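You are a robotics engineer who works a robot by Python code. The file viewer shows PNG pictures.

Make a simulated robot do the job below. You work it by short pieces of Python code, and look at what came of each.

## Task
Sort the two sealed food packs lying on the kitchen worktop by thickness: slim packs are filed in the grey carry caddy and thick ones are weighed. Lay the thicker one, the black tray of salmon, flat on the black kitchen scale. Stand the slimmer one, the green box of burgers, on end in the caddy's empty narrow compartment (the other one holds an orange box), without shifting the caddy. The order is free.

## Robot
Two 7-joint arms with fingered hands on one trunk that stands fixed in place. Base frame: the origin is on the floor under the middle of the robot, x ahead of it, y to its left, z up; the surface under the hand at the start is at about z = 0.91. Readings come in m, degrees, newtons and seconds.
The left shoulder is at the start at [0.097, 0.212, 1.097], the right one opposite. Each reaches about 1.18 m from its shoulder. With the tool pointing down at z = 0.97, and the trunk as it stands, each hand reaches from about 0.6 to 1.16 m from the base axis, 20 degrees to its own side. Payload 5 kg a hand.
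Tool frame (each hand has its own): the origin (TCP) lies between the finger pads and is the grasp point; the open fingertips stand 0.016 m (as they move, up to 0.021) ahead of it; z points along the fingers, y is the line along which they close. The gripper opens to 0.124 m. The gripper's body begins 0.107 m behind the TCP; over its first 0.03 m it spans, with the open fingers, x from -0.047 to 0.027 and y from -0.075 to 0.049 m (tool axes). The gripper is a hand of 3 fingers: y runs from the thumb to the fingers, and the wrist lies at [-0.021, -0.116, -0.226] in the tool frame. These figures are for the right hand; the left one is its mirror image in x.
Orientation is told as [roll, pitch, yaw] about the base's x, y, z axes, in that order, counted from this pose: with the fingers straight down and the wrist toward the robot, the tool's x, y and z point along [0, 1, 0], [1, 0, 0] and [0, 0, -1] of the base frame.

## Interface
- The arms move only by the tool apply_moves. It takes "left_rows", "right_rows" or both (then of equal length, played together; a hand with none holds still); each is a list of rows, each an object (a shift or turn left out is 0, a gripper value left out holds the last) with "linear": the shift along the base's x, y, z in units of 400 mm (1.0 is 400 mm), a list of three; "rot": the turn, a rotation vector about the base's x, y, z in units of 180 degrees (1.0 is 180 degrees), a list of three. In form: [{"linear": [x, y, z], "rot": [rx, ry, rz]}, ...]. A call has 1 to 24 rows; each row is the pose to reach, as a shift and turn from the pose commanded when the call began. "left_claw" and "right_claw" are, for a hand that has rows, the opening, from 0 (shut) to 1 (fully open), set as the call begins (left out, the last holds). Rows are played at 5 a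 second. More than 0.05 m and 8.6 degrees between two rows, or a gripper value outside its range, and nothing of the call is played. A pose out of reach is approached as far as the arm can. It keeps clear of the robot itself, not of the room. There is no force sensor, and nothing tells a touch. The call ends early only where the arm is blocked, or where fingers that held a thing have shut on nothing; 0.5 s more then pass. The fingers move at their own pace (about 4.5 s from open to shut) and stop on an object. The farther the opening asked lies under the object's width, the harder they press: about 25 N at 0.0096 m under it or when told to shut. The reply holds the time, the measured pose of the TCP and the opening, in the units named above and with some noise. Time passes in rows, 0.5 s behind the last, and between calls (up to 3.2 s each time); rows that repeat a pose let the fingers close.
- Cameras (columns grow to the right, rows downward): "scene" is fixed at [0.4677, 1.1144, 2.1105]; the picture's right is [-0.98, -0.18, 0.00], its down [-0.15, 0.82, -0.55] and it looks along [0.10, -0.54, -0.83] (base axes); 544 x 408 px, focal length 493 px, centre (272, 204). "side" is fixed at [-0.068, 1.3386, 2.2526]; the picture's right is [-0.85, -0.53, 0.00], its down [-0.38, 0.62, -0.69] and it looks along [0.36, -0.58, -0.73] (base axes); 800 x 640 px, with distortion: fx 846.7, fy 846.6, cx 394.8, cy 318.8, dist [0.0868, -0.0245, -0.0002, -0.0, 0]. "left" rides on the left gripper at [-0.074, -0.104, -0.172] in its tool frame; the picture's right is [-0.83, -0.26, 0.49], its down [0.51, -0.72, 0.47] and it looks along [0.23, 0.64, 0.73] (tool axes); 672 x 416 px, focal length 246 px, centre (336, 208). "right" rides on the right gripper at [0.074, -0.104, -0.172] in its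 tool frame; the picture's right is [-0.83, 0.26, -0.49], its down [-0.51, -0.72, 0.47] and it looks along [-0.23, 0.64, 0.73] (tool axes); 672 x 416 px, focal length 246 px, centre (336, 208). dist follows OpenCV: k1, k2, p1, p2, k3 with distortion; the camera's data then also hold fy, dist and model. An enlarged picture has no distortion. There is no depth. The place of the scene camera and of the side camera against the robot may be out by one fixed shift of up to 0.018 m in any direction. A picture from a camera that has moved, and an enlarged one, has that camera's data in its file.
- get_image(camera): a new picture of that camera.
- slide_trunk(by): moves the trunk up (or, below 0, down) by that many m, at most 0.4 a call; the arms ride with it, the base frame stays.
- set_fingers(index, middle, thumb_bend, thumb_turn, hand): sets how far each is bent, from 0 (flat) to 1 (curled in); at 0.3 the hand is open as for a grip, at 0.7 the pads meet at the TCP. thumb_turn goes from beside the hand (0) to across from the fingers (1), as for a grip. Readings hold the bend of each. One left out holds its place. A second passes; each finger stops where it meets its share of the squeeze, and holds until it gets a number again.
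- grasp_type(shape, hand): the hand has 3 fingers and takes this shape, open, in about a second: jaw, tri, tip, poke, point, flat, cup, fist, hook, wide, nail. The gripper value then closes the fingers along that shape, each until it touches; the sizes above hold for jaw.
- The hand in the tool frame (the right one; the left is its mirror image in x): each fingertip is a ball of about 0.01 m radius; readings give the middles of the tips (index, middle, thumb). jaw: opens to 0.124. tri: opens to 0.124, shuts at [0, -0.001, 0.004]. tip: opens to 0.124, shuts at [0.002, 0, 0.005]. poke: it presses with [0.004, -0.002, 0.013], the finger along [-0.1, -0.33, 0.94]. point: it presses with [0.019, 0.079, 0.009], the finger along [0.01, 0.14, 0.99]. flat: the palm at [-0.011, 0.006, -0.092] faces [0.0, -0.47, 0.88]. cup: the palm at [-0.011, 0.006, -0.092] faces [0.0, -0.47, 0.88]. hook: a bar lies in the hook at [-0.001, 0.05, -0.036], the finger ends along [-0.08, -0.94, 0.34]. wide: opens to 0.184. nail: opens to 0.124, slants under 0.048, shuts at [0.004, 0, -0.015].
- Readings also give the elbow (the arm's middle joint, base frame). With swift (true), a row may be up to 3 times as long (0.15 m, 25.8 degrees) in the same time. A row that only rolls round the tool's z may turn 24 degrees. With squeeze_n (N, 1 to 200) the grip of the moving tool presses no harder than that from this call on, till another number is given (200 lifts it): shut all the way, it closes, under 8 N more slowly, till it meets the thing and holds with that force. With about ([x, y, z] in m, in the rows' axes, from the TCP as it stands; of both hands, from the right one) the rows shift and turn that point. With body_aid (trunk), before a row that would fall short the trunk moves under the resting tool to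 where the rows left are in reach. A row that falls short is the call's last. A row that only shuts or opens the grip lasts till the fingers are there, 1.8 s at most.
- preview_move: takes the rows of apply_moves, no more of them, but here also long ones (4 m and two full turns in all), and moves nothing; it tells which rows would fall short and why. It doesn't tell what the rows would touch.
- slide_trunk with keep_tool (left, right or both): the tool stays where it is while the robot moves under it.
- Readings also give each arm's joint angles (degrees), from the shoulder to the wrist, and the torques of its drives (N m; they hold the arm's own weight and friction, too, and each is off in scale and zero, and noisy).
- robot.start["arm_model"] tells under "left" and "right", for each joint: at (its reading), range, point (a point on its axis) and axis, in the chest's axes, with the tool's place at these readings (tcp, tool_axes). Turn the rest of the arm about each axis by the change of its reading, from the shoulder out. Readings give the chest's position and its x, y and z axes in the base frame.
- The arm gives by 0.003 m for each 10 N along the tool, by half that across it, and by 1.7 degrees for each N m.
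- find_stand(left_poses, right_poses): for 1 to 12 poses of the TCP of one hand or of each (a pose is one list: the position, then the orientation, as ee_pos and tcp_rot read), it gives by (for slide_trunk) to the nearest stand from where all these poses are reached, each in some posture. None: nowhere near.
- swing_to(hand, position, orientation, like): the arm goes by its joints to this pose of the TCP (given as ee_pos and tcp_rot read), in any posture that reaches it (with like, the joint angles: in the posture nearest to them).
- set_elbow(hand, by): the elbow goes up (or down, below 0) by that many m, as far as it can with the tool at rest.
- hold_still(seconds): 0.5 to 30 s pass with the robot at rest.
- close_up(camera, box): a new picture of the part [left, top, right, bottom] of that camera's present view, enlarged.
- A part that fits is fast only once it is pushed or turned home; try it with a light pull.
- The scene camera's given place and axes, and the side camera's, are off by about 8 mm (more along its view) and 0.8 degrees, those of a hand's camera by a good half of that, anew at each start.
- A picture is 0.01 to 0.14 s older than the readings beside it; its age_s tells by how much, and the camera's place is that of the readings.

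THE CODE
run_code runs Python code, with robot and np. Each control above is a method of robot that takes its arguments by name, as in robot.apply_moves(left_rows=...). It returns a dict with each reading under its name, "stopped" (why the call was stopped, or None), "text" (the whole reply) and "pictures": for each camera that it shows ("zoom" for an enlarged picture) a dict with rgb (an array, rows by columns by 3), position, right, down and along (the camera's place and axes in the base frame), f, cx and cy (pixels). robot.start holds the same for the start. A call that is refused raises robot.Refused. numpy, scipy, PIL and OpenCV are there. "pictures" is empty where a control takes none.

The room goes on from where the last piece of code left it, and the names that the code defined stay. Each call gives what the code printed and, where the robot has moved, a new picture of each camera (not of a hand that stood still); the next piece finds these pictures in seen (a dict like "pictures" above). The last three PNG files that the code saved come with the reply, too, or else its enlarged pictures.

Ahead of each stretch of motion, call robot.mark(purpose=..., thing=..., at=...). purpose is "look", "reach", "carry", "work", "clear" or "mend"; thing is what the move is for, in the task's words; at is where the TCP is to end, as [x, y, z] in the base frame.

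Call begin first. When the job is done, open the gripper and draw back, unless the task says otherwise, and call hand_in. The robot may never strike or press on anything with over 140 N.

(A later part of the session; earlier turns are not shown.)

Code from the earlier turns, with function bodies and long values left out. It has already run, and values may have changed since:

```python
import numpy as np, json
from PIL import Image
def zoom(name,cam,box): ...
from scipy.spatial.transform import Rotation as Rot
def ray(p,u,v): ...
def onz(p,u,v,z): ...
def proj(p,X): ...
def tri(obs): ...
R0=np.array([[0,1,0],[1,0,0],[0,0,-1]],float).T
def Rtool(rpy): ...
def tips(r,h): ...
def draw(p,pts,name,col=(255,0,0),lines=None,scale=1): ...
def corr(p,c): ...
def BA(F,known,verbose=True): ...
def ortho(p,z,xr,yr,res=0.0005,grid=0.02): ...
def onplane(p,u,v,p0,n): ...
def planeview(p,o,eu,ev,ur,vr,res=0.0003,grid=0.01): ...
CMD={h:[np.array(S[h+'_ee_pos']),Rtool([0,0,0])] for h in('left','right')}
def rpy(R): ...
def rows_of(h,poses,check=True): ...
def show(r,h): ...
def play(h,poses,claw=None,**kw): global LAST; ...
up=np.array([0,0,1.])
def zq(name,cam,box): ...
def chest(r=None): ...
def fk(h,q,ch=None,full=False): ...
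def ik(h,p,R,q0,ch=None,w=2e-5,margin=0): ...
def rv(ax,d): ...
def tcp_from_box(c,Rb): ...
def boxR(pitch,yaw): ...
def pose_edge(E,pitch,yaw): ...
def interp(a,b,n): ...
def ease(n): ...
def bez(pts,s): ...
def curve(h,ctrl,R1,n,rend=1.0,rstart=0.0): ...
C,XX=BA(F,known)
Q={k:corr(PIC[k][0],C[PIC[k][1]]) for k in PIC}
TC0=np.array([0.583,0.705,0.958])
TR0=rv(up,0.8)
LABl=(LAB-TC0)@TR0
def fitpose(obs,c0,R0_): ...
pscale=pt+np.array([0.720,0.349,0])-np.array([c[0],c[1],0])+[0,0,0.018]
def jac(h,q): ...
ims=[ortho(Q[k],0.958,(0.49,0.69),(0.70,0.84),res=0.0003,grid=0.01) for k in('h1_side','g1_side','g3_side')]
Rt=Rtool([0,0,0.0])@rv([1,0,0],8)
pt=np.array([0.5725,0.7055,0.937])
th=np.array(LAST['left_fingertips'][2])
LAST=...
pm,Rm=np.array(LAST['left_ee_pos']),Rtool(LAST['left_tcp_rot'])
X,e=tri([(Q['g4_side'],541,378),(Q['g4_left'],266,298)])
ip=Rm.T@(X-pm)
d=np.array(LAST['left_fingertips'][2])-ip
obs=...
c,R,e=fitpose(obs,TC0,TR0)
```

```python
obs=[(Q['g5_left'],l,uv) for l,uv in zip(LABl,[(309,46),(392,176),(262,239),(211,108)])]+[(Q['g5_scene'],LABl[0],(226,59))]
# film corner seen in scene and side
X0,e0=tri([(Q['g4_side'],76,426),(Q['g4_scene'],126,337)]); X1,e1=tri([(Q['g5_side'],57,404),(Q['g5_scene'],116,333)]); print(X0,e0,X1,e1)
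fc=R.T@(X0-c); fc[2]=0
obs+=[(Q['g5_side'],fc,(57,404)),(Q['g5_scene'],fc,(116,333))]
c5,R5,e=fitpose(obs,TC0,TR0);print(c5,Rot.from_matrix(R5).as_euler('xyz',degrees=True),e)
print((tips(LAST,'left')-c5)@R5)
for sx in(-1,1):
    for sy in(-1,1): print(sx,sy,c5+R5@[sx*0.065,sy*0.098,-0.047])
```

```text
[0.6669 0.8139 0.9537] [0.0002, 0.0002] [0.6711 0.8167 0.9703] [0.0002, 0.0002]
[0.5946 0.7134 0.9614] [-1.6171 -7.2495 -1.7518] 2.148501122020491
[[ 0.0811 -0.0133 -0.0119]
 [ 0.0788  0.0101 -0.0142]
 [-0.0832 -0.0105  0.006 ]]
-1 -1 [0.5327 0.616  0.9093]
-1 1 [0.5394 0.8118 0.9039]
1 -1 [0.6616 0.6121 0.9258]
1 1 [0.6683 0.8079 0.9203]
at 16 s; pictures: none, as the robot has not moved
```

```python
robot.mark(purpose='mend',thing='black tray of salmon',at=(pt+[0,0,0.003]).tolist())
r=play('left',curve('left',[pt+[0,0,0.003]],Rt,4))
LAST=robot.set_fingers(thumb_bend=0.12,hand='left'); show(LAST,'left')
zq('g6_left','left',[250,100,560,416]); zq('g6_side','side',[195,385,355,535]); zq('g6_scene','scene',[200,265,315,380])
Image.fromarray(np.hstack([ortho(Q[k],0.958,(0.48,0.70),(0.57,0.85)) for k in('g6_scene','g6_side','g6_left')])).save('o1.png')
qr=np.array(LAST['right_joint angles'])
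for roll in (30,35,40,45):
  for yaw in (-6,):
    RR=rv(up,yaw)@rv([1,0,0],roll)@R0
    W=[tuple(CMD['right']),(np.array([0.68,0.3,1.1]),RR),(np.array([0.60,0.585,1.0]),RR),(np.array([0.595,0.60,0.937]),RR),(np.array([0.595,0.60,0.98]),RR),(np.array([0.72,0.235,0.98]),RR)]
    q=qr.copy()
    print(roll,yaw,robot.preview_move(right_rows=rows_of('right',W[1:],False))['text'].split('\n')[0])
    for a,b in zip(W[:-1],W[1:]):
        for p,R_ in interp(a,b,4): q,e=ik('right',p,R_,q)
        pts=fk('right',q,full=True)[2]; print('   ',p,np.round(q),round(e,4),'el',pts[3],'wr',pts[5])
```

```text
t 17.0 stopped None
  ee_pos [0.5721, 0.7058, 0.9493]
  tcp_rot [-0.1, 8.8, -0.3]
  opening 0.1526
  bend [0.13, 0.16, 0.07, 0.98]
  fingertips [[-0.0075, 0.1049, -0.0218], [0.0172, 0.102, -0.0184], [-0.0066, -0.0621, 0.0045]]
  joint angles [29.9, 72.0, 36.6, 98.3, 75.6, -93.4, -2.8]
  joint torques [9.41, 35.76, 10.46, 5.82, 0.37, 0.25, -0.12]
  elbow [0.1121, 0.6707, 0.9635]
  cmd [0.5725 0.7055 0.94  ] [0. 8. 0.] chest [0.0802, 0.0001, 1.1079]
t 18.0 stopped None
  ee_pos [0.5722, 0.7051, 0.9397]
  tcp_rot [0.0, 7.8, -0.2]
  opening 0.1627
  bend [0.17, 0.18, 0.21, 0.97]
  fingertips [[-0.0075, 0.0982, -0.0185], [0.0173, 0.0993, -0.016], [-0.006, -0.0788, -0.0001]]
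  joint angles [29.5, 70.5, 37.3, 99.0, 74.6, -92.8, -3.0]
  joint torques [13.65, 41.51, 15.97, 6.67, 0.17, 0.9, -0.16]
  elbow [0.1085, 0.6718, 0.9539]
  cmd [0.5725 0.7055 0.94  ] [0. 8. 0.] chest [0.0812, 0.0006, 1.1071]
30 -6 right hand would fall short: row 2, 3, 4 (row 2: joint 2 at its end (1 is at the shoulder); short by 0.014 m and 0.0 degrees; another posture of the arm reaches the last pose; with body_aid the robot looks for a place from which the rows are in reach)
    [0.68 0.3  1.1 ] [ 127.    6.  -67.  103. -127.   92.  -75.] 0.0 el [ 0.5764 -0.2275  1.1163] wr [0.5511 0.1816 1.2846]
    [0.6   0.585 1.   ] [ 139.  -23.  -90.   77. -123.   74.  -57.] 0.0132 el [0.5128 0.0088 1.1914] wr [0.4744 0.4501 1.1826]
    [0.595 0.6   0.937] [ 129.  -23.  -90.   78. -132.   75.  -57.] 0.0263 el [0.5231 0.0088 1.1202] wr [0.4734 0.4491 1.1172]
    [0.595 0.6   0.98 ] [ 136.  -23.  -90.   78. -126.   73.  -57.] 0.0259 el [0.5175 0.0088 1.1684] wr [0.473  0.4496 1.1605]
    [0.72  0.235 0.98 ] [ 135.   18.  -92.  108. -124.   69.  -65.] 0.0 el [ 0.5571 -0.3251  1.1719] wr [0.5911 0.1166 1.1646]
35 -6 right hand would fall short: row 3, 4 (row 3: joint 2 at its end (1 is at the shoulder); short by 0.059 m and 0.0 degrees; another posture of the arm reaches the last pose; with body_aid the robot looks for a place from which the rows are in reach)
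    [0.68 0.3  1.1 ] [ 124.    7.  -66.  105. -129.   89.  -72.] 0.0 el [ 0.5763 -0.2399  1.097 ] wr [0.5495 0.1661 1.2725]
    [0.6   0.585 1.   ] [ 137.  -23.  -90.   78. -126.   73.  -53.] 0.0013 el [0.5153 0.0088 1.1803] wr [0.4699 0.4495 1.1723]
    [0.595 0.6   0.937] [ 127.  -23.  -90.   79. -136.   73.  -53.] 0.0144 el [0.5236 0.0088 1.1088] wr [0.4689 0.4485 1.1069]
    [0.595 0.6   0.98 ] [ 134.  -23.  -90.   78. -130.   72.  -53.] 0.014 el [0.5192 0.0088 1.1577] wr [0.4687 0.4489 1.1502]
    [0.72  0.235 0.98 ] [ 134.   20.  -91.  110. -128.   66.  -61.] 0.0 el [ 0.5551 -0.3406  1.1579] wr [0.5895 0.1011 1.1525]
40 -6 right hand would fall short: row 4 (row 4: joint 2 at its end (1 is at the shoulder); short by 0.032 m and 0.0 degrees; another posture of the arm reaches the last pose; with body_aid the robot looks for a place from which the rows are in reach)
    [0.68 0.3  1.1 ] [ 122.    9.  -65.  108. -132.   87.  -70.] 0.0 el [ 0.5751 -0.251   1.0763] wr [0.548  0.1517 1.259 ]
    [0.6   0.585 1.   ] [ 121.  -23.  -79.   80. -144.   81.  -59.] 0.0 el [0.5241 0.0065 1.0689] wr [0.468  0.4367 1.159 ]
    [0.595 0.6   0.937] [ 126.  -23.  -90.   79. -140.   72.  -50.] 0.0032 el [0.5238 0.0088 1.0956] wr [0.4641 0.4478 1.0954]
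    [0.595 0.6   0.98 ] [ 132.  -23.  -90.   79. -134.   71.  -49.] 0.0029 el [0.5209 0.0088 1.1453] wr [0.464  0.4482 1.1385]
    [0.72  0.235 0.98 ] [ 132.   22.  -91.  112. -132.   63.  -58.] 0.0 el [ 0.5526 -0.355   1.143 ] wr [0.588  0.0867 1.139 ]
45 -6 every row is in reach
    [0.68 0.3  1.1 ] [ 119.   10.  -64.  110. -135.   84.  -68.] 0.0 el [ 0.5728 -0.2608  1.054 ] wr [0.5466 0.1385 1.2444]
    [0.6   0.585 1.   ] [ 117.  -22.  -77.   83. -150.   79.  -57.] 0.0 el [ 0.5257 -0.0026  1.0383] wr [0.4666 0.4235 1.1444]
    [0.595 0.6   0.937] [ 113.  -23.  -82.   81. -154.   76.  -55.] 0.0 el [0.5164 0.0051 1.0071] wr [0.4616 0.4385 1.0814]
    [0.595 0.6   0.98 ] [ 117.  -23.  -80.   81. -151.   77.  -56.] 0.0 el [0.5199 0.0082 1.0361] wr [0.4616 0.4385 1.1244]
    [0.72  0.235 0.98 ] [ 113.   21.  -73.  113. -140.   71.  -67.] 0.0 el [ 0.5473 -0.3517  1.0063] wr [0.5866 0.0735 1.1244]
at 18 s; pictures: scene, left, side, g6_side.png, g6_scene.png, o1.png
```

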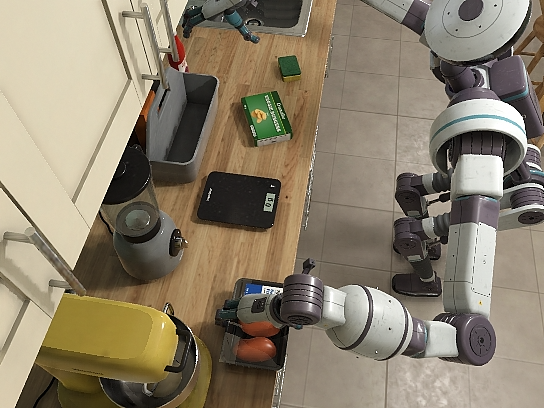

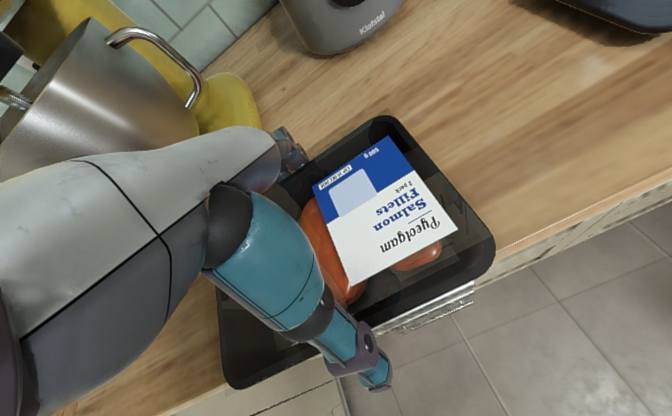

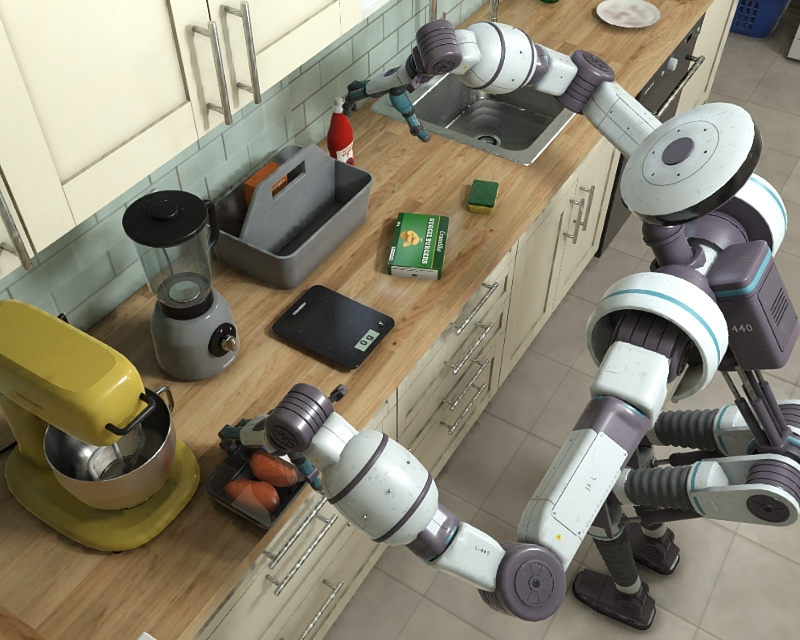

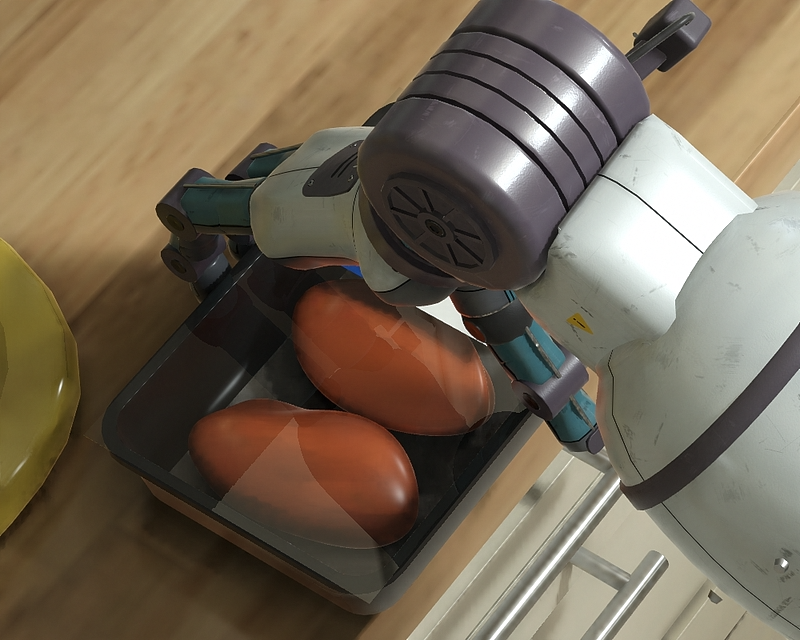

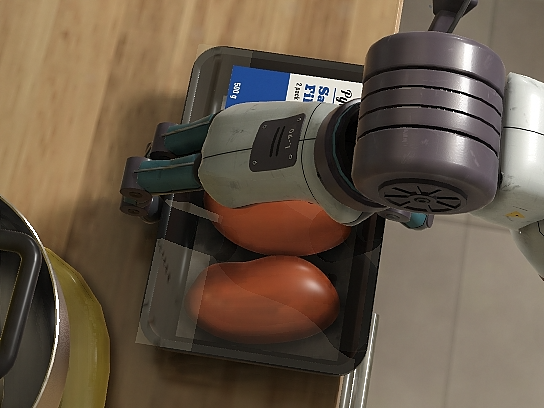

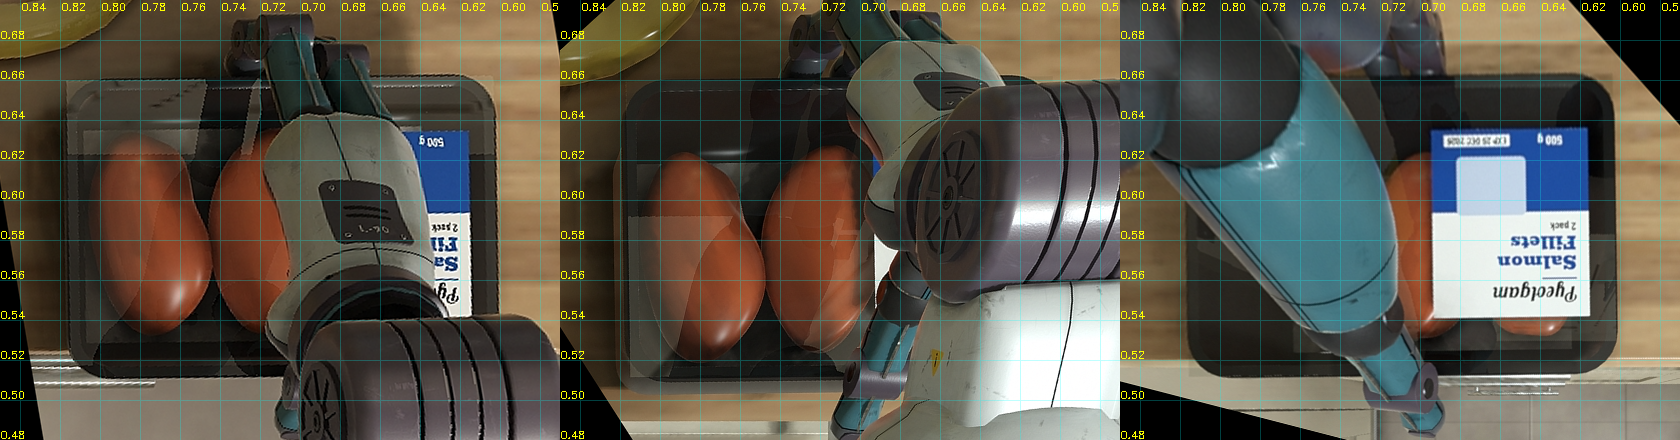

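```python
J=jac('left',[29.9,72.0,36.6,98.3,75.6,-93.4,-2.8])
dt=np.array([9.41,35.76,10.46,5.82,0.37,0.25,-0.12])-np.array([13.65,41.51,15.97,6.67,0.17,0.9,-0.16])
print('wrench while pressing',-np.linalg.lstsq(J.T,dt,rcond=None)[0])
zq('mx_scene','scene',[30,270,230,408]); zq('mx_side','side',[0,290,260,570])
rows=[]
for z in (1.08,1.11,1.25):
    rows.append(np.hstack([ortho(Q[k],z,(0.6,0.95),(0.68,1.08),res=0.001,grid=0.04) for k in('mx_scene','mx_side')]))
Image.fromarray(np.vstack(rows)).save('o1.png')
```

```text
wrench while pressing [-2.2152  1.6262 10.5817  0.288  -0.049   0.0352]
at 18 s; pictures: mx_scene.png, mx_side.png, o1.png
```

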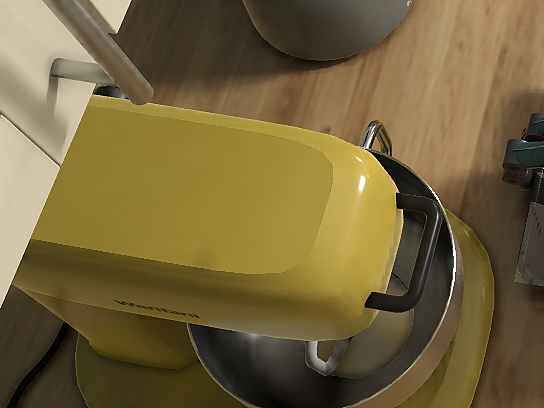

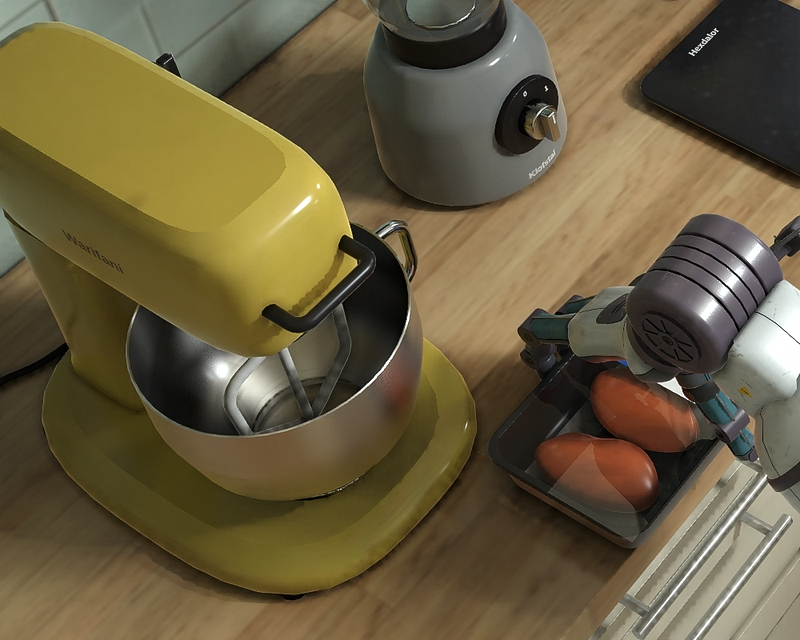

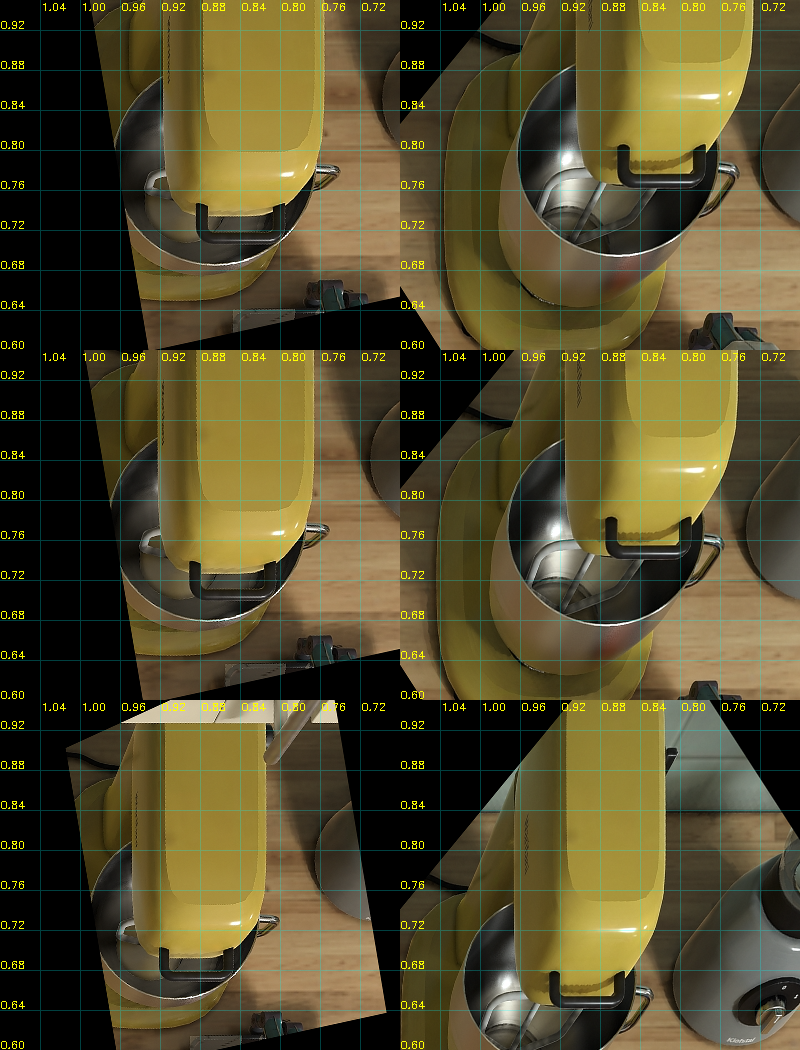

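```python
print('orange thing',onz(Q['s_left'],130,372,0.93))
def play2(pl,pr_,lc=None,rc=None,**kw):
    global LAST
    a={'left_rows':rows_of('left',pl),'right_rows':rows_of('right',pr_)}
    if lc is not None:a['left_claw']=lc
    if rc is not None:a['right_claw']=rc
    r=robot.apply_moves(**a,**kw);LAST=r
    for h,ps in(('left',pl),('right',pr_)):
        if r['stopped'] is None: CMD[h]=[np.array(ps[-1][0]),np.array(ps[-1][1])]
        else: CMD[h]=[np.array(r[h+'_ee_pos']),Rtool(r[h+'_tcp_rot'])]
        show(r,h); print('  tips',tips(r,h).round(4).tolist())
    if r['stopped']: print(r['text'])
    return r
RL2=rv(up,9.5)@rv([1,0,0],-35)@R0; RR2=rv(up,-9.5)@rv([1,0,0],35)@R0
hL=np.array([0.575,0.845,0.975]); hR=np.array([0.59,0.535,0.975])
robot.mark(purpose='mend',thing='black tray of salmon',at=hL.tolist())
p0=CMD['left'][0]
r=play('left',curve('left',[p0+[0.008,0,0.006],p0+[0.004,0,0.03],p0+[0,0.005,0.058]],Rt,5))
pl=curve('left',[[0.54,0.75,1.03],[0.54,0.855,1.02],hL],RL2,22)
pr_=curve('right',[[0.68,0.08,1.15],[0.59,0.5,1.12],hR],RR2,22)
print(max(np.linalg.norm(a[0]-b[0]) for a,b in zip(pr_[:-1],pr_[1:])))
try: rows_of('right',pr_)
except AssertionError:
    pl=curve('left',[[0.54,0.75,1.03],[0.54,0.855,1.02],hL],RL2,24); pr_=curve('right',[[0.68,0.12,1.15],[0.59,0.46,1.12],hR],RR2,24)
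pv=robot.preview_move(left_rows=rows_of('left',pl),right_rows=rows_of('right',pr_));print(pv['text'])
if pv['text'].startswith('every row') and r['stopped'] is None:
    r=play2(pl,pr_,0.245,0.245)
    print(r['left_shape'],r['right_shape'])
```

```text
orange thing [0.6476 1.2325 0.93  ]
t 19.5 stopped None
  ee_pos [0.5707, 0.7119, 0.9975]
  tcp_rot [0.0, 7.8, -0.2]
  opening 0.1623
  bend [0.17, 0.18, 0.22, 0.97]
  fingertips [[-0.0067, 0.0969, -0.0178], [0.0173, 0.0993, -0.016], [-0.005, -0.0791, 0.0001]]
  joint angles [32.3, 75.4, 37.3, 96.6, 78.3, -95.2, -2.3]
  joint torques [15.25, 43.99, 15.14, 6.09, 0.41, 1.23, -0.1]
  elbow [0.1186, 0.6773, 0.9949]
  cmd [0.5725 0.7105 0.998 ] [-0.  8. -0.] chest [0.0809, 0.0005, 1.1071]
0.05797335772911281
every row is in reach
left fingertips at the last pose, as now bent (base frame): [[0.669, 0.865, 0.994], [0.668, 0.884, 0.978], [0.497, 0.827, 0.978]]
right fingertips at the last pose, as now bent (base frame): [[0.689, 0.514, 0.997], [0.687, 0.495, 0.982], [0.487, 0.54, 0.992]]
t 24.8 stopped None
  ee_pos [0.5735, 0.844, 0.9747]
  tcp_rot [-34.9, 0.0, 9.3]
  opening 0.0456
  bend [0.56, 0.56, 0.55, 1.0]
  fingertips [[-0.0082, 0.0315, 0.0047], [0.0144, 0.0321, 0.0051], [0.0006, -0.0334, 0.0042]]
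  joint angles [43.8, 74.2, 31.4, 60.3, 98.6, -90.8, -9.4]
  joint torques [13.61, 50.51, 13.15, 11.12, 1.43, 0.79, -0.23]
  elbow [0.1429, 0.6755, 0.989]
  cmd [0.575 0.845 0.975] [-35.    0.    9.5] chest [0.0808, 0.0005, 1.107]
  tips [[0.6061, 0.8398, 0.9755], [0.6037, 0.858, 0.9623], [0.5408, 0.8367, 0.9709]]
t 24.8 stopped None
  ee_pos [0.5902, 0.5342, 0.9756]
  tcp_rot [34.8, 0.0, -9.4]
  opening 0.0464
  bend [0.56, 0.55, 0.55, 1.0]
  fingertips [[0.0082, 0.0322, 0.0056], [-0.0146, 0.0329, 0.0038], [0.0, -0.0343, 0.0043]]
  joint angles [135.9, -18.5, -91.3, 87.0, -128.9, 77.8, -46.3]
  joint torques [35.25, 4.36, 15.96, -4.17, -1.53, -0.35, 0.26]
  elbow [0.5333, -0.0253, 1.1707]
  cmd [0.59  0.535 0.975] [35.   0.  -9.5] chest [0.0808, 0.0005, 1.107]
  tips [[0.6236, 0.5387, 0.9757], [0.6211, 0.5191, 0.9641], [0.5568, 0.5422, 0.9721]]
wide wide
at 25 s; pictures: scene, right, left, side
```

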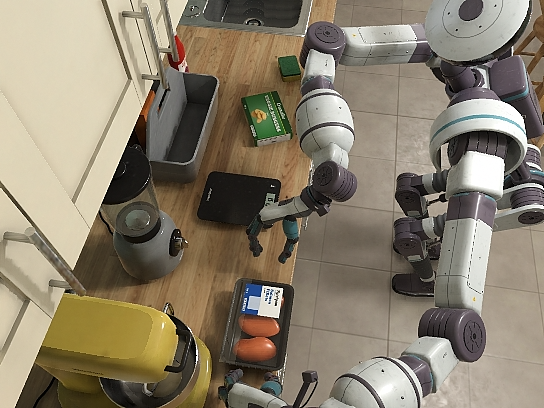

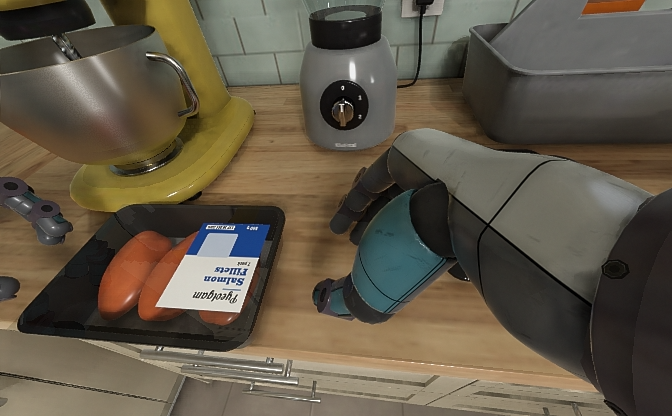

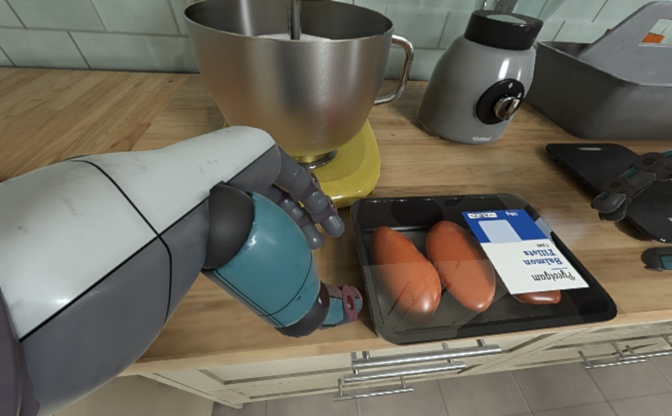

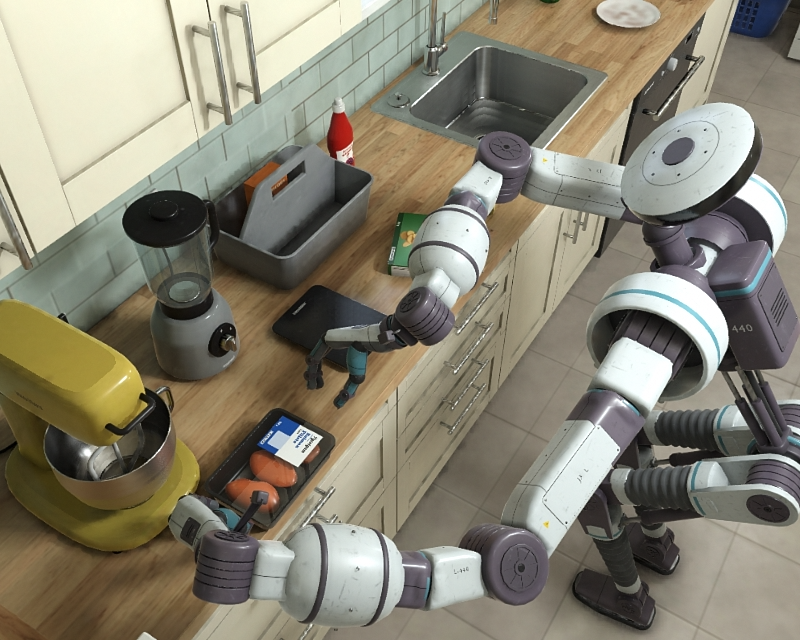

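```python
sL=corr(seen['left'],C['left']); sR=corr(seen['right'],C['right']); sS=corr(seen['scene'],C['scene'])
print([tri([(sL,*a),(sR,*b)]) for a,b in [((524,209),(270,224)),((588,287),(240,312)),((509,294),(156,307)),((462,211),(202,223))]])
RL2=rv(up,8.5)@rv([1,0,0],-35)@R0; RR2=rv(up,-8.5)@rv([1,0,0],35)@R0
gL=np.array([0.583,0.790,0.9385]); gR=np.array([0.5815,0.566,0.938])
robot.mark(purpose='reach',thing='black tray of salmon',at=gL.tolist())
pl=curve('left',[[0.582,0.848,0.93],[0.583,0.845,0.9385],[0.583,0.83,0.9385],[0.583,0.81,0.9385],gL],RL2,12,rend=0.4)
pr_=curve('right',[[0.583,0.54,0.938],[0.5815,0.566,0.938],gR,gR],RR2,12,rend=0.4)
print(np.array([p for p,_ in pl]))
T0={h:np.array(LAST[h+'_joint torques']) for h in CMD}
r=play2(pl,pr_)
zq('t1_left','left',[280,150,672,390]); zq('t1_right','right',[0,150,400,400]); zq('t1_scene','scene',[200,245,315,390])
```

```text
[(array([0.6339, 0.6172, 0.9606]), [0.0013, 0.0013]), (array([0.5417, 0.616 , 0.9596]), [0.0003, 0.0003]), (array([0.5412, 0.6928, 0.9574]), [0.0008, 0.0008]), (array([0.6324, 0.6943, 0.961 ]), [0.0022, 0.0022])]
[[0.5756 0.8452 0.9713]
 [0.5771 0.8457 0.9621]
 [0.579  0.8458 0.9517]
 [0.5807 0.8443 0.9438]
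 [0.5819 0.8404 0.9396]
 [0.5826 0.8336 0.9383]
 [0.5829 0.8244 0.9383]
 [0.583  0.8142 0.9384]
 [0.583  0.8045 0.9385]
 [0.583  0.7967 0.9385]
 [0.583  0.7917 0.9385]
 [0.583  0.79   0.9385]]
t 27.7 stopped None
  ee_pos [0.5815, 0.7933, 0.9397]
  tcp_rot [-34.6, 0.1, 9.0]
  opening 0.0456
  bend [0.55, 0.56, 0.56, 1.0]
  fingertips [[-0.0071, 0.034, 0.0051], [0.0144, 0.0321, 0.0051], [0.002, -0.0322, 0.0028]]
  joint angles [37.5, 67.6, 38.3, 71.6, 94.5, -89.5, -4.2]
  joint torques [15.06, 47.0, 9.55, 15.33, 4.56, -1.04, 0.08]
  elbow [0.1314, 0.6629, 0.9374]
  cmd [0.583  0.79   0.9385] [-35.    0.    8.5] chest [0.081, 0.0005, 1.107]
  tips [[0.6164, 0.79, 0.9395], [0.6118, 0.8072, 0.9273], [0.5497, 0.7883, 0.9363]]
t 27.7 stopped None
  ee_pos [0.5836, 0.5599, 0.9389]
  tcp_rot [34.5, 0.0, -8.8]
  opening 0.0452
  bend [0.55, 0.55, 0.55, 1.0]
  fingertips [[0.0082, 0.0322, 0.0056], [-0.0146, 0.0329, 0.0038], [-0.0057, -0.0318, 0.0035]]
  joint angles [133.7, -22.0, -93.8, 83.4, -130.8, 75.9, -45.7]
  joint torques [35.5, -1.21, 18.09, -3.3, -2.51, -2.82, 0.82]
  elbow [0.5209, 0.0008, 1.1543]
  cmd [0.5815 0.566  0.938 ] [35.   0.  -8.5] chest [0.081, 0.0005, 1.107]
  tips [[0.6169, 0.5648, 0.9389], [0.6146, 0.5451, 0.9275], [0.5518, 0.5621, 0.9328]]
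at 28 s; pictures: scene, right, left, side, t1_left.png, t1_right.png, t1_scene.png
```

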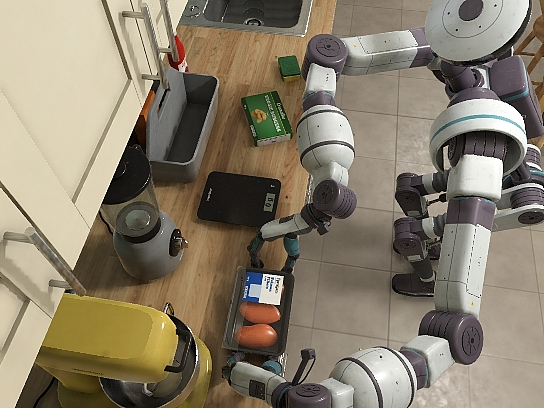

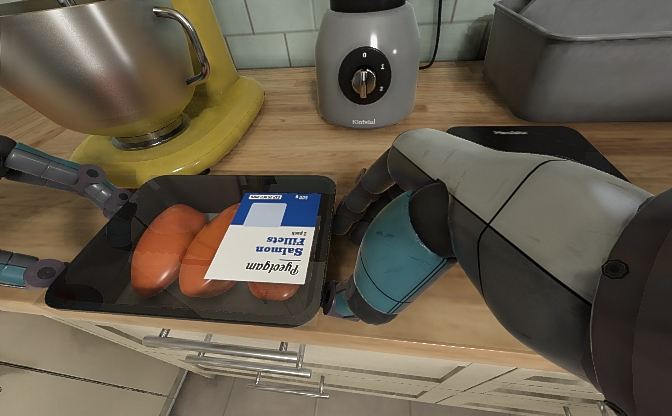

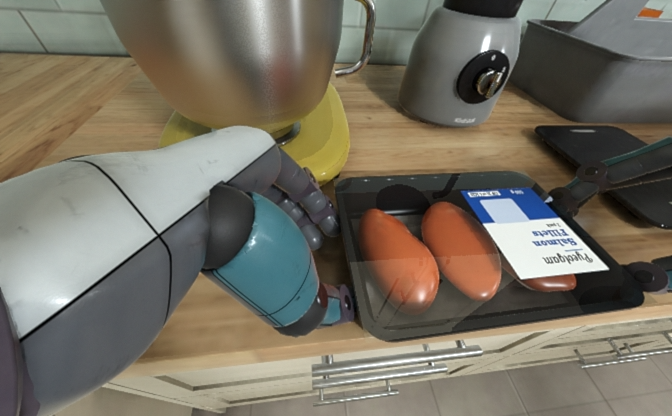

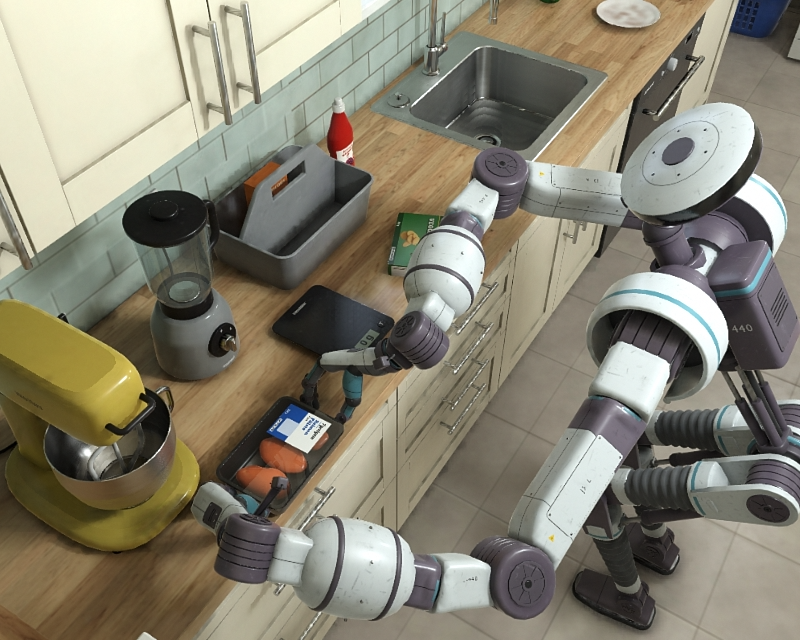

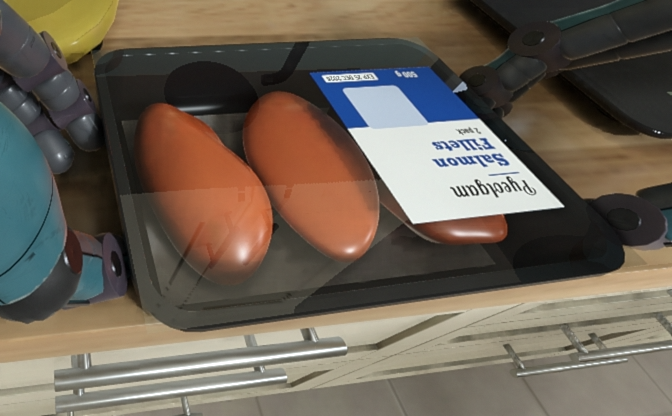

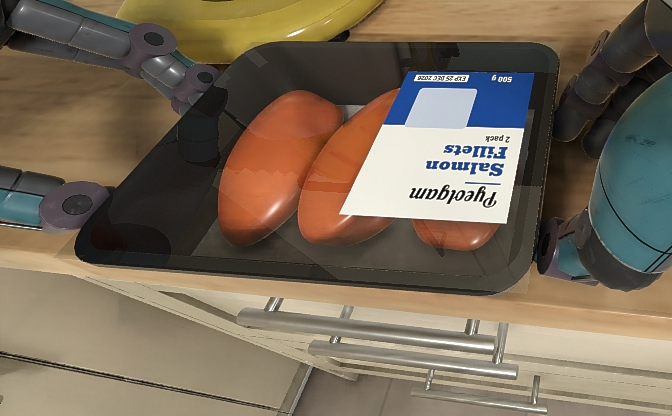

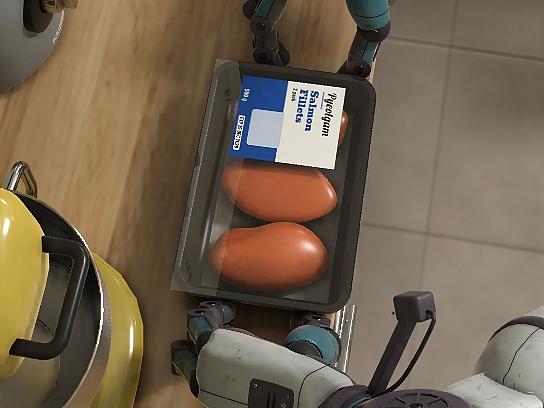

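```python
def force(h,Tref):
    J=jac(h,LAST[h+'_joint angles']); dt=np.array(LAST[h+'_joint torques'])-Tref
    w=np.array([0.15,0.15,0.3,0.5,1,1,1])
    return -np.linalg.lstsq(J[:3].T*w[:,None],dt*w,rcond=None)[0]
for h in CMD: print(h,force(h,T0[h]))
obs=[(Q['t1_left'],l,uv) for l,uv in zip(LABl,[(430,67),(566,208),(414,222),(308,71)])]+[(Q['t1_right'],l,uv) for l,uv in zip(LABl,[(533,72),(507,222),(340,213),(407,70)])]+[(Q['t1_scene'],l,uv) for l,uv in zip(LABl,[(244,75),(346,88),(334,168),(229,155)])]
c,R,e=fitpose(obs,TC0,TR0);print(c,Rot.from_matrix(R).as_euler('xyz',degrees=True),e)
for h in CMD: print((tips(LAST,h)-c)@R)
```

```text
left [-0.1062 15.7832  0.6756]
right [  0.4637 -11.5378  -0.8353]
[0.59   0.6777 0.9592] [0.1109 0.3294 1.3343] 3.1472022252625607
[[ 0.0291  0.1116 -0.0198]
 [ 0.0249  0.1289 -0.032 ]
 [-0.0376  0.1115 -0.0233]]
[[ 0.0244 -0.1135 -0.0199]
 [ 0.0217 -0.1332 -0.0313]
 [-0.0408 -0.1147 -0.0264]]
at 28 s; pictures: none, as the robot has not moved
```

```python
D=np.array([0.722,0.349,0])-np.array([c[0],c[1],0])
gL=gL+[0,-0.002,0]
robot.mark(purpose='carry',thing='black tray of salmon',at=(gL+D+[0,0,0.018]).tolist())
d1=np.array([0.004,-0.015,0.045])
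pl=curve('left',[gL+[0,0,0.03],gL+d1],RL2,6); pr_=curve('right',[gR+[0,0,0.03],gR+d1],RR2,6)
r=play2(pl,pr_)
for h in CMD: print(h,force(h,T0[h]))
zq('t2_left','left',[280,150,672,390]); zq('t2_right','right',[0,150,400,400]); zq('t2_side','side',[195,355,365,520])
```

```text
t 29.4 stopped None
  ee_pos [0.5864, 0.778, 0.9828]
  tcp_rot [-34.5, 0.3, 9.1]
  opening 0.0438
  bend [0.53, 0.57, 0.57, 1.0]
  fingertips [[-0.006, 0.0364, 0.0051], [0.0147, 0.0302, 0.0047], [0.0039, -0.0284, 0.0028]]
  joint angles [38.9, 70.1, 37.8, 73.8, 95.4, -90.5, 0.2]
  joint torques [14.82, 47.07, 11.46, 16.84, 5.58, -1.21, 0.12]
  elbow [0.1341, 0.6699, 0.952]
  cmd [0.587  0.773  0.9835] [-35.    0.    8.5] chest [0.0814, 0.0009, 1.107]
  tips [[0.6236, 0.776, 0.9818], [0.6147, 0.7921, 0.9704], [0.5581, 0.7751, 0.9784]]
t 29.4 stopped None
  ee_pos [0.587, 0.5456, 0.9811]
  tcp_rot [34.4, -0.4, -8.1]
  opening 0.0439
  bend [0.55, 0.55, 0.56, 1.0]
  fingertips [[0.0087, 0.0319, 0.006], [-0.0146, 0.0329, 0.0038], [-0.0002, -0.0335, 0.0043]]
  joint angles [136.4, -19.6, -90.9, 85.6, -128.4, 77.2, -48.0]
  joint torques [37.17, -0.54, 20.39, -5.88, -3.47, -3.61, 1.36]
  elbow [0.5266, -0.0186, 1.1769]
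  cmd [0.5855 0.551  0.983 ] [35.   0.  -8.5] chest [0.0814, 0.0009, 1.107]
  tips [[0.6201, 0.5516, 0.9813], [0.6183, 0.5312, 0.9699], [0.5542, 0.5526, 0.9772]]
left [ 1.9909 18.1502 -2.0431]
right [ -3.1622 -16.8569  -3.4852]
at 29 s; pictures: scene, right, left, side, t2_left.png, t2_right.png, t2_side.png
```

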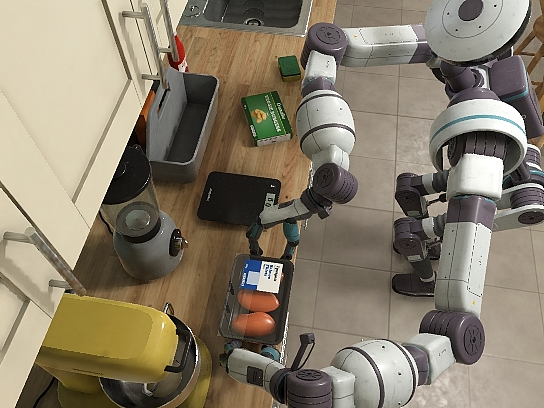

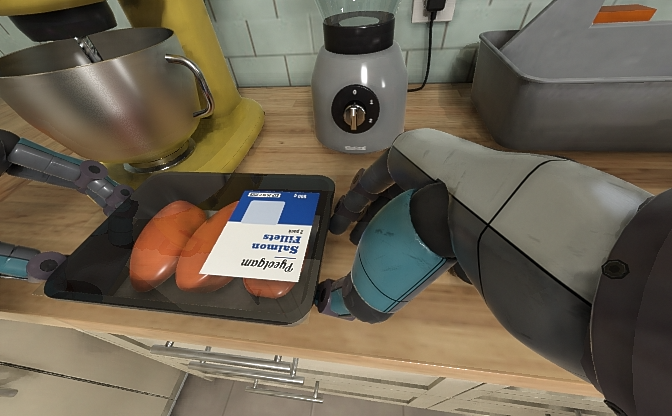

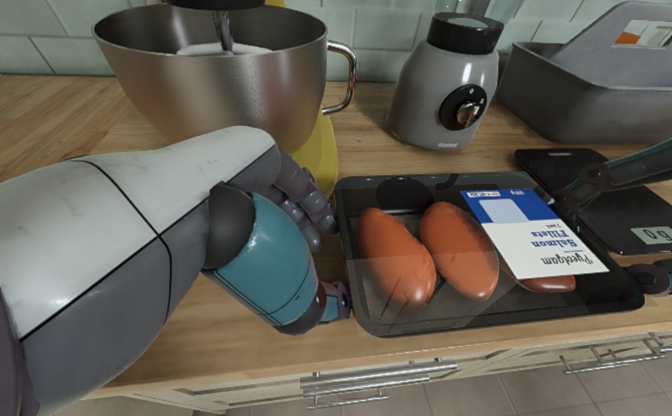

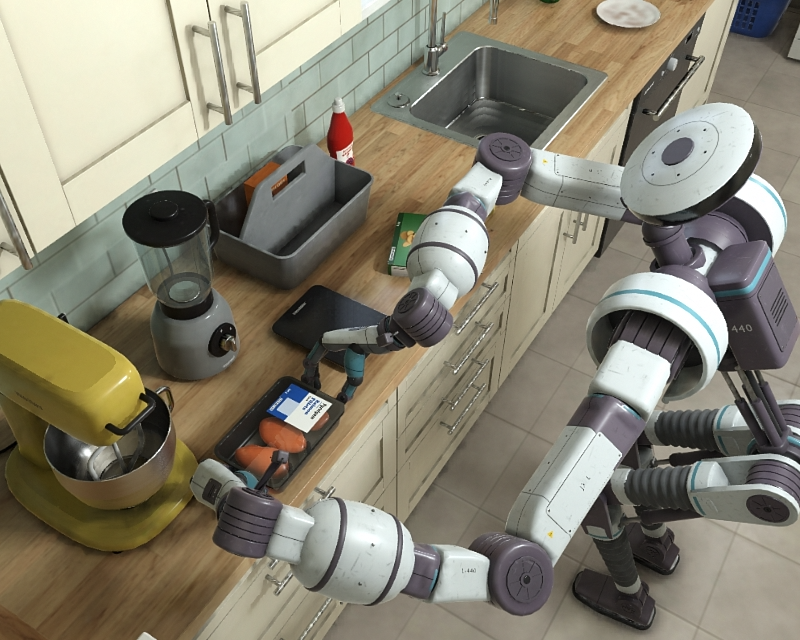

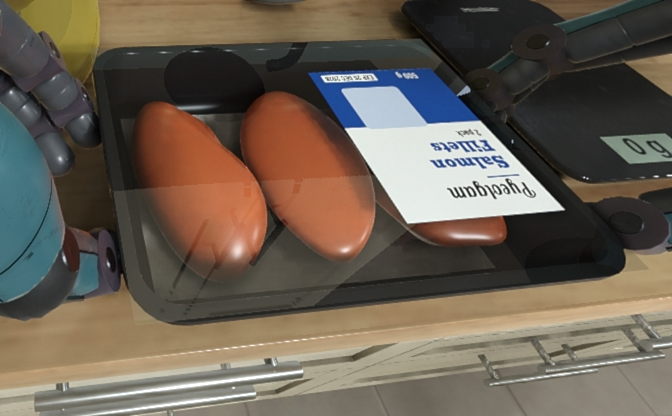

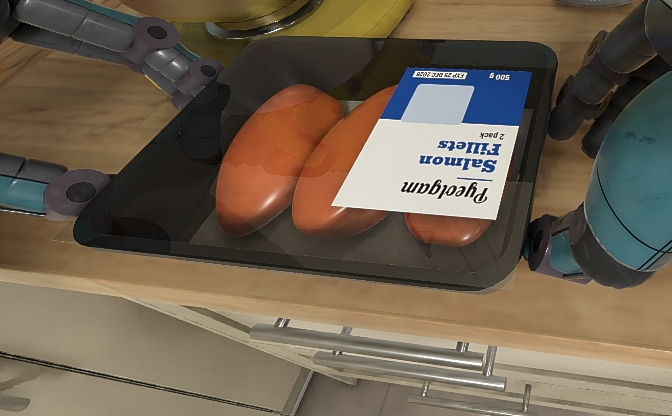

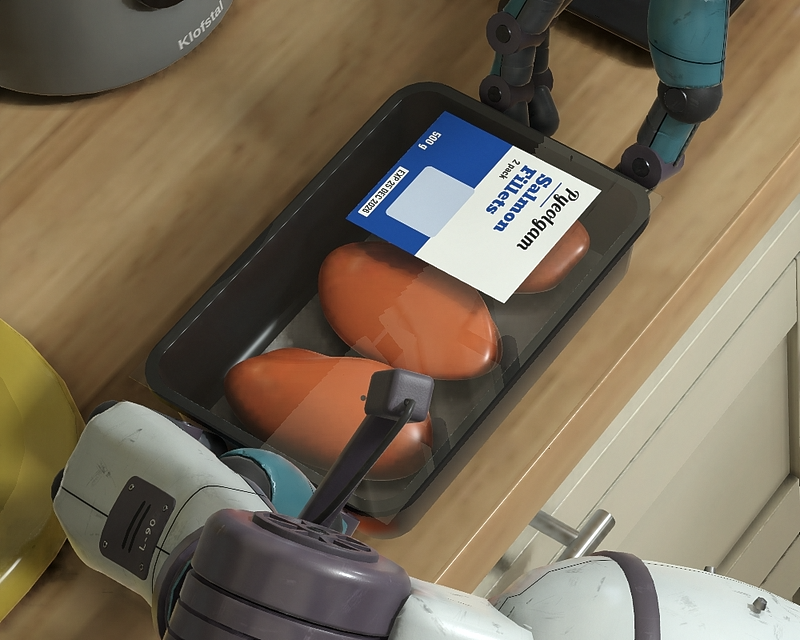

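```python
obs=[(Q['t2_left'],l,uv) for l,uv in zip(LABl,[(432,68),(566,210),(409,222),(307,72)])]+[(Q['t2_right'],l,uv) for l,uv in zip(LABl,[(532,69),(497,220),(332,205),(407,67)])]+[(Q['t2_side'],l,uv) for l,uv in zip(LABl,[(443,110),(601,190),(504,303),(346,218)])]
c2,R2,e=fitpose(obs,TC0,TR0);print(c2,Rot.from_matrix(R2).as_euler('xyz',degrees=True),e)
sL=corr(seen['left'],C['left']); sR=corr(seen['right'],C['right'])
print('blender dial',tri([(sL,480,110),(sR,353,116)]))
D2=np.array([0.721,0.349,c[2]+0.018-0.002])-c2; print(D2)
a,b=CMD['left'][0],CMD['right'][0]
ctrl=[np.array([0.0,-0.12,0.012]),np.array([D2[0]*0.8,D2[1]+0.02,0.02]),np.array([D2[0],D2[1],0.02]),np.array([D2[0],D2[1],0.005]),D2]
pl=curve('left',[a+d for d in ctrl],RL2,22); pr_=curve('right',[b+d for d in ctrl],RR2,22)
print(np.array([p-a for p,_ in pl]))
pv=robot.preview_move(left_rows=rows_of('left',pl),right_rows=rows_of('right',pr_));print(pv['text'])
if pv['text'].startswith('every row') and abs(D2[2]+0.026)<0.006:
    robot.mark(purpose='carry',thing='black tray of salmon',at=(a+D2).tolist())
    r=play2(pl,pr_)
    zq('t3_left','left',[280,150,672,390]); zq('t3_right','right',[0,150,400,400]); zq('t3_side','side',[250,245,420,400])
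```

```text
[0.5949 0.6652 1.0033] [-0.5448  1.0955  0.1464] 3.6626534958001855
blender dial (array([0.7865, 0.5535, 1.01  ]), [0.0038, 0.0038])
[ 0.1261 -0.3162 -0.0281]
[[ 0.     -0.0031  0.0003]
 [ 0.0004 -0.0124  0.0012]
 [ 0.0019 -0.0281  0.0026]
 [ 0.0055 -0.0502  0.0045]
 [ 0.0121 -0.0782  0.0067]
 [ 0.0219 -0.1108  0.0089]
 [ 0.0348 -0.1463  0.0111]
 [ 0.0499 -0.1821  0.013 ]
 [ 0.0657 -0.2158  0.0143]
 [ 0.081  -0.2454  0.0148]
 [ 0.0946 -0.2694  0.0143]
 [ 0.1056 -0.2875  0.0126]
 [ 0.1139 -0.3001  0.0097]
 [ 0.1195 -0.308   0.0057]
 [ 0.1229 -0.3125  0.0008]
 [ 0.1248 -0.3147 -0.0048]
 [ 0.1257 -0.3157 -0.0106]
 [ 0.126  -0.3161 -0.0161]
 [ 0.1261 -0.3162 -0.021 ]
 [ 0.1261 -0.3162 -0.0249]
 [ 0.1261 -0.3162 -0.0273]
 [ 0.1261 -0.3162 -0.0281]]
every row is in reach
left fingertips at the last pose, as now bent (base frame): [[0.749, 0.454, 0.955], [0.74, 0.47, 0.943], [0.684, 0.454, 0.951]]
right fingertips at the last pose, as now bent (base frame): [[0.745, 0.24, 0.956], [0.743, 0.22, 0.944], [0.678, 0.242, 0.953]]
t 34.3 stopped None
  ee_pos [0.7121, 0.4601, 0.9564]
  tcp_rot [-34.8, -0.1, 9.0]
  opening 0.0448
  bend [0.54, 0.55, 0.56, 1.0]
  fingertips [[-0.0065, 0.0337, 0.0044], [0.0147, 0.0315, 0.0051], [0.0036, -0.0309, 0.0023]]
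  joint angles [51.9, 69.2, 4.5, 106.6, 85.8, -67.5, 36.7]
  joint torques [20.28, 29.59, 13.83, 12.85, 3.23, 1.72, -0.05]
  elbow [0.1761, 0.6591, 0.9476]
  cmd [0.7131 0.4568 0.9554] [-35.    0.    8.5] chest [0.0814, -0.0001, 1.1084]
  tips [[0.7466, 0.4576, 0.9566], [0.7418, 0.4741, 0.9439], [0.6813, 0.4569, 0.9524]]
t 34.3 stopped None
  ee_pos [0.7121, 0.2294, 0.9567]
  tcp_rot [34.7, -0.2, -8.7]
  opening 0.0425
  bend [0.56, 0.57, 0.57, 1.0]
  fingertips [[0.0078, 0.0319, 0.0052], [-0.0155, 0.0309, 0.0039], [-0.0045, -0.0301, 0.0025]]
  joint angles [132.5, 19.7, -93.3, 112.2, -131.4, 68.2, -56.4]
  joint torques [41.45, -7.05, 19.64, -0.39, -1.8, -3.08, 0.64]
  elbow [0.5565, -0.3401, 1.1529]
  cmd [0.7116 0.2348 0.9549] [35.   0.  -8.5] chest [0.0814, -0.0001, 1.1084]
  tips [[0.745, 0.2338, 0.957], [0.7411, 0.2143, 0.9448], [0.682, 0.2317, 0.952]]
at 34 s; pictures: scene, right, left, side, t3_left.png, t3_right.png, t3_side.png
```

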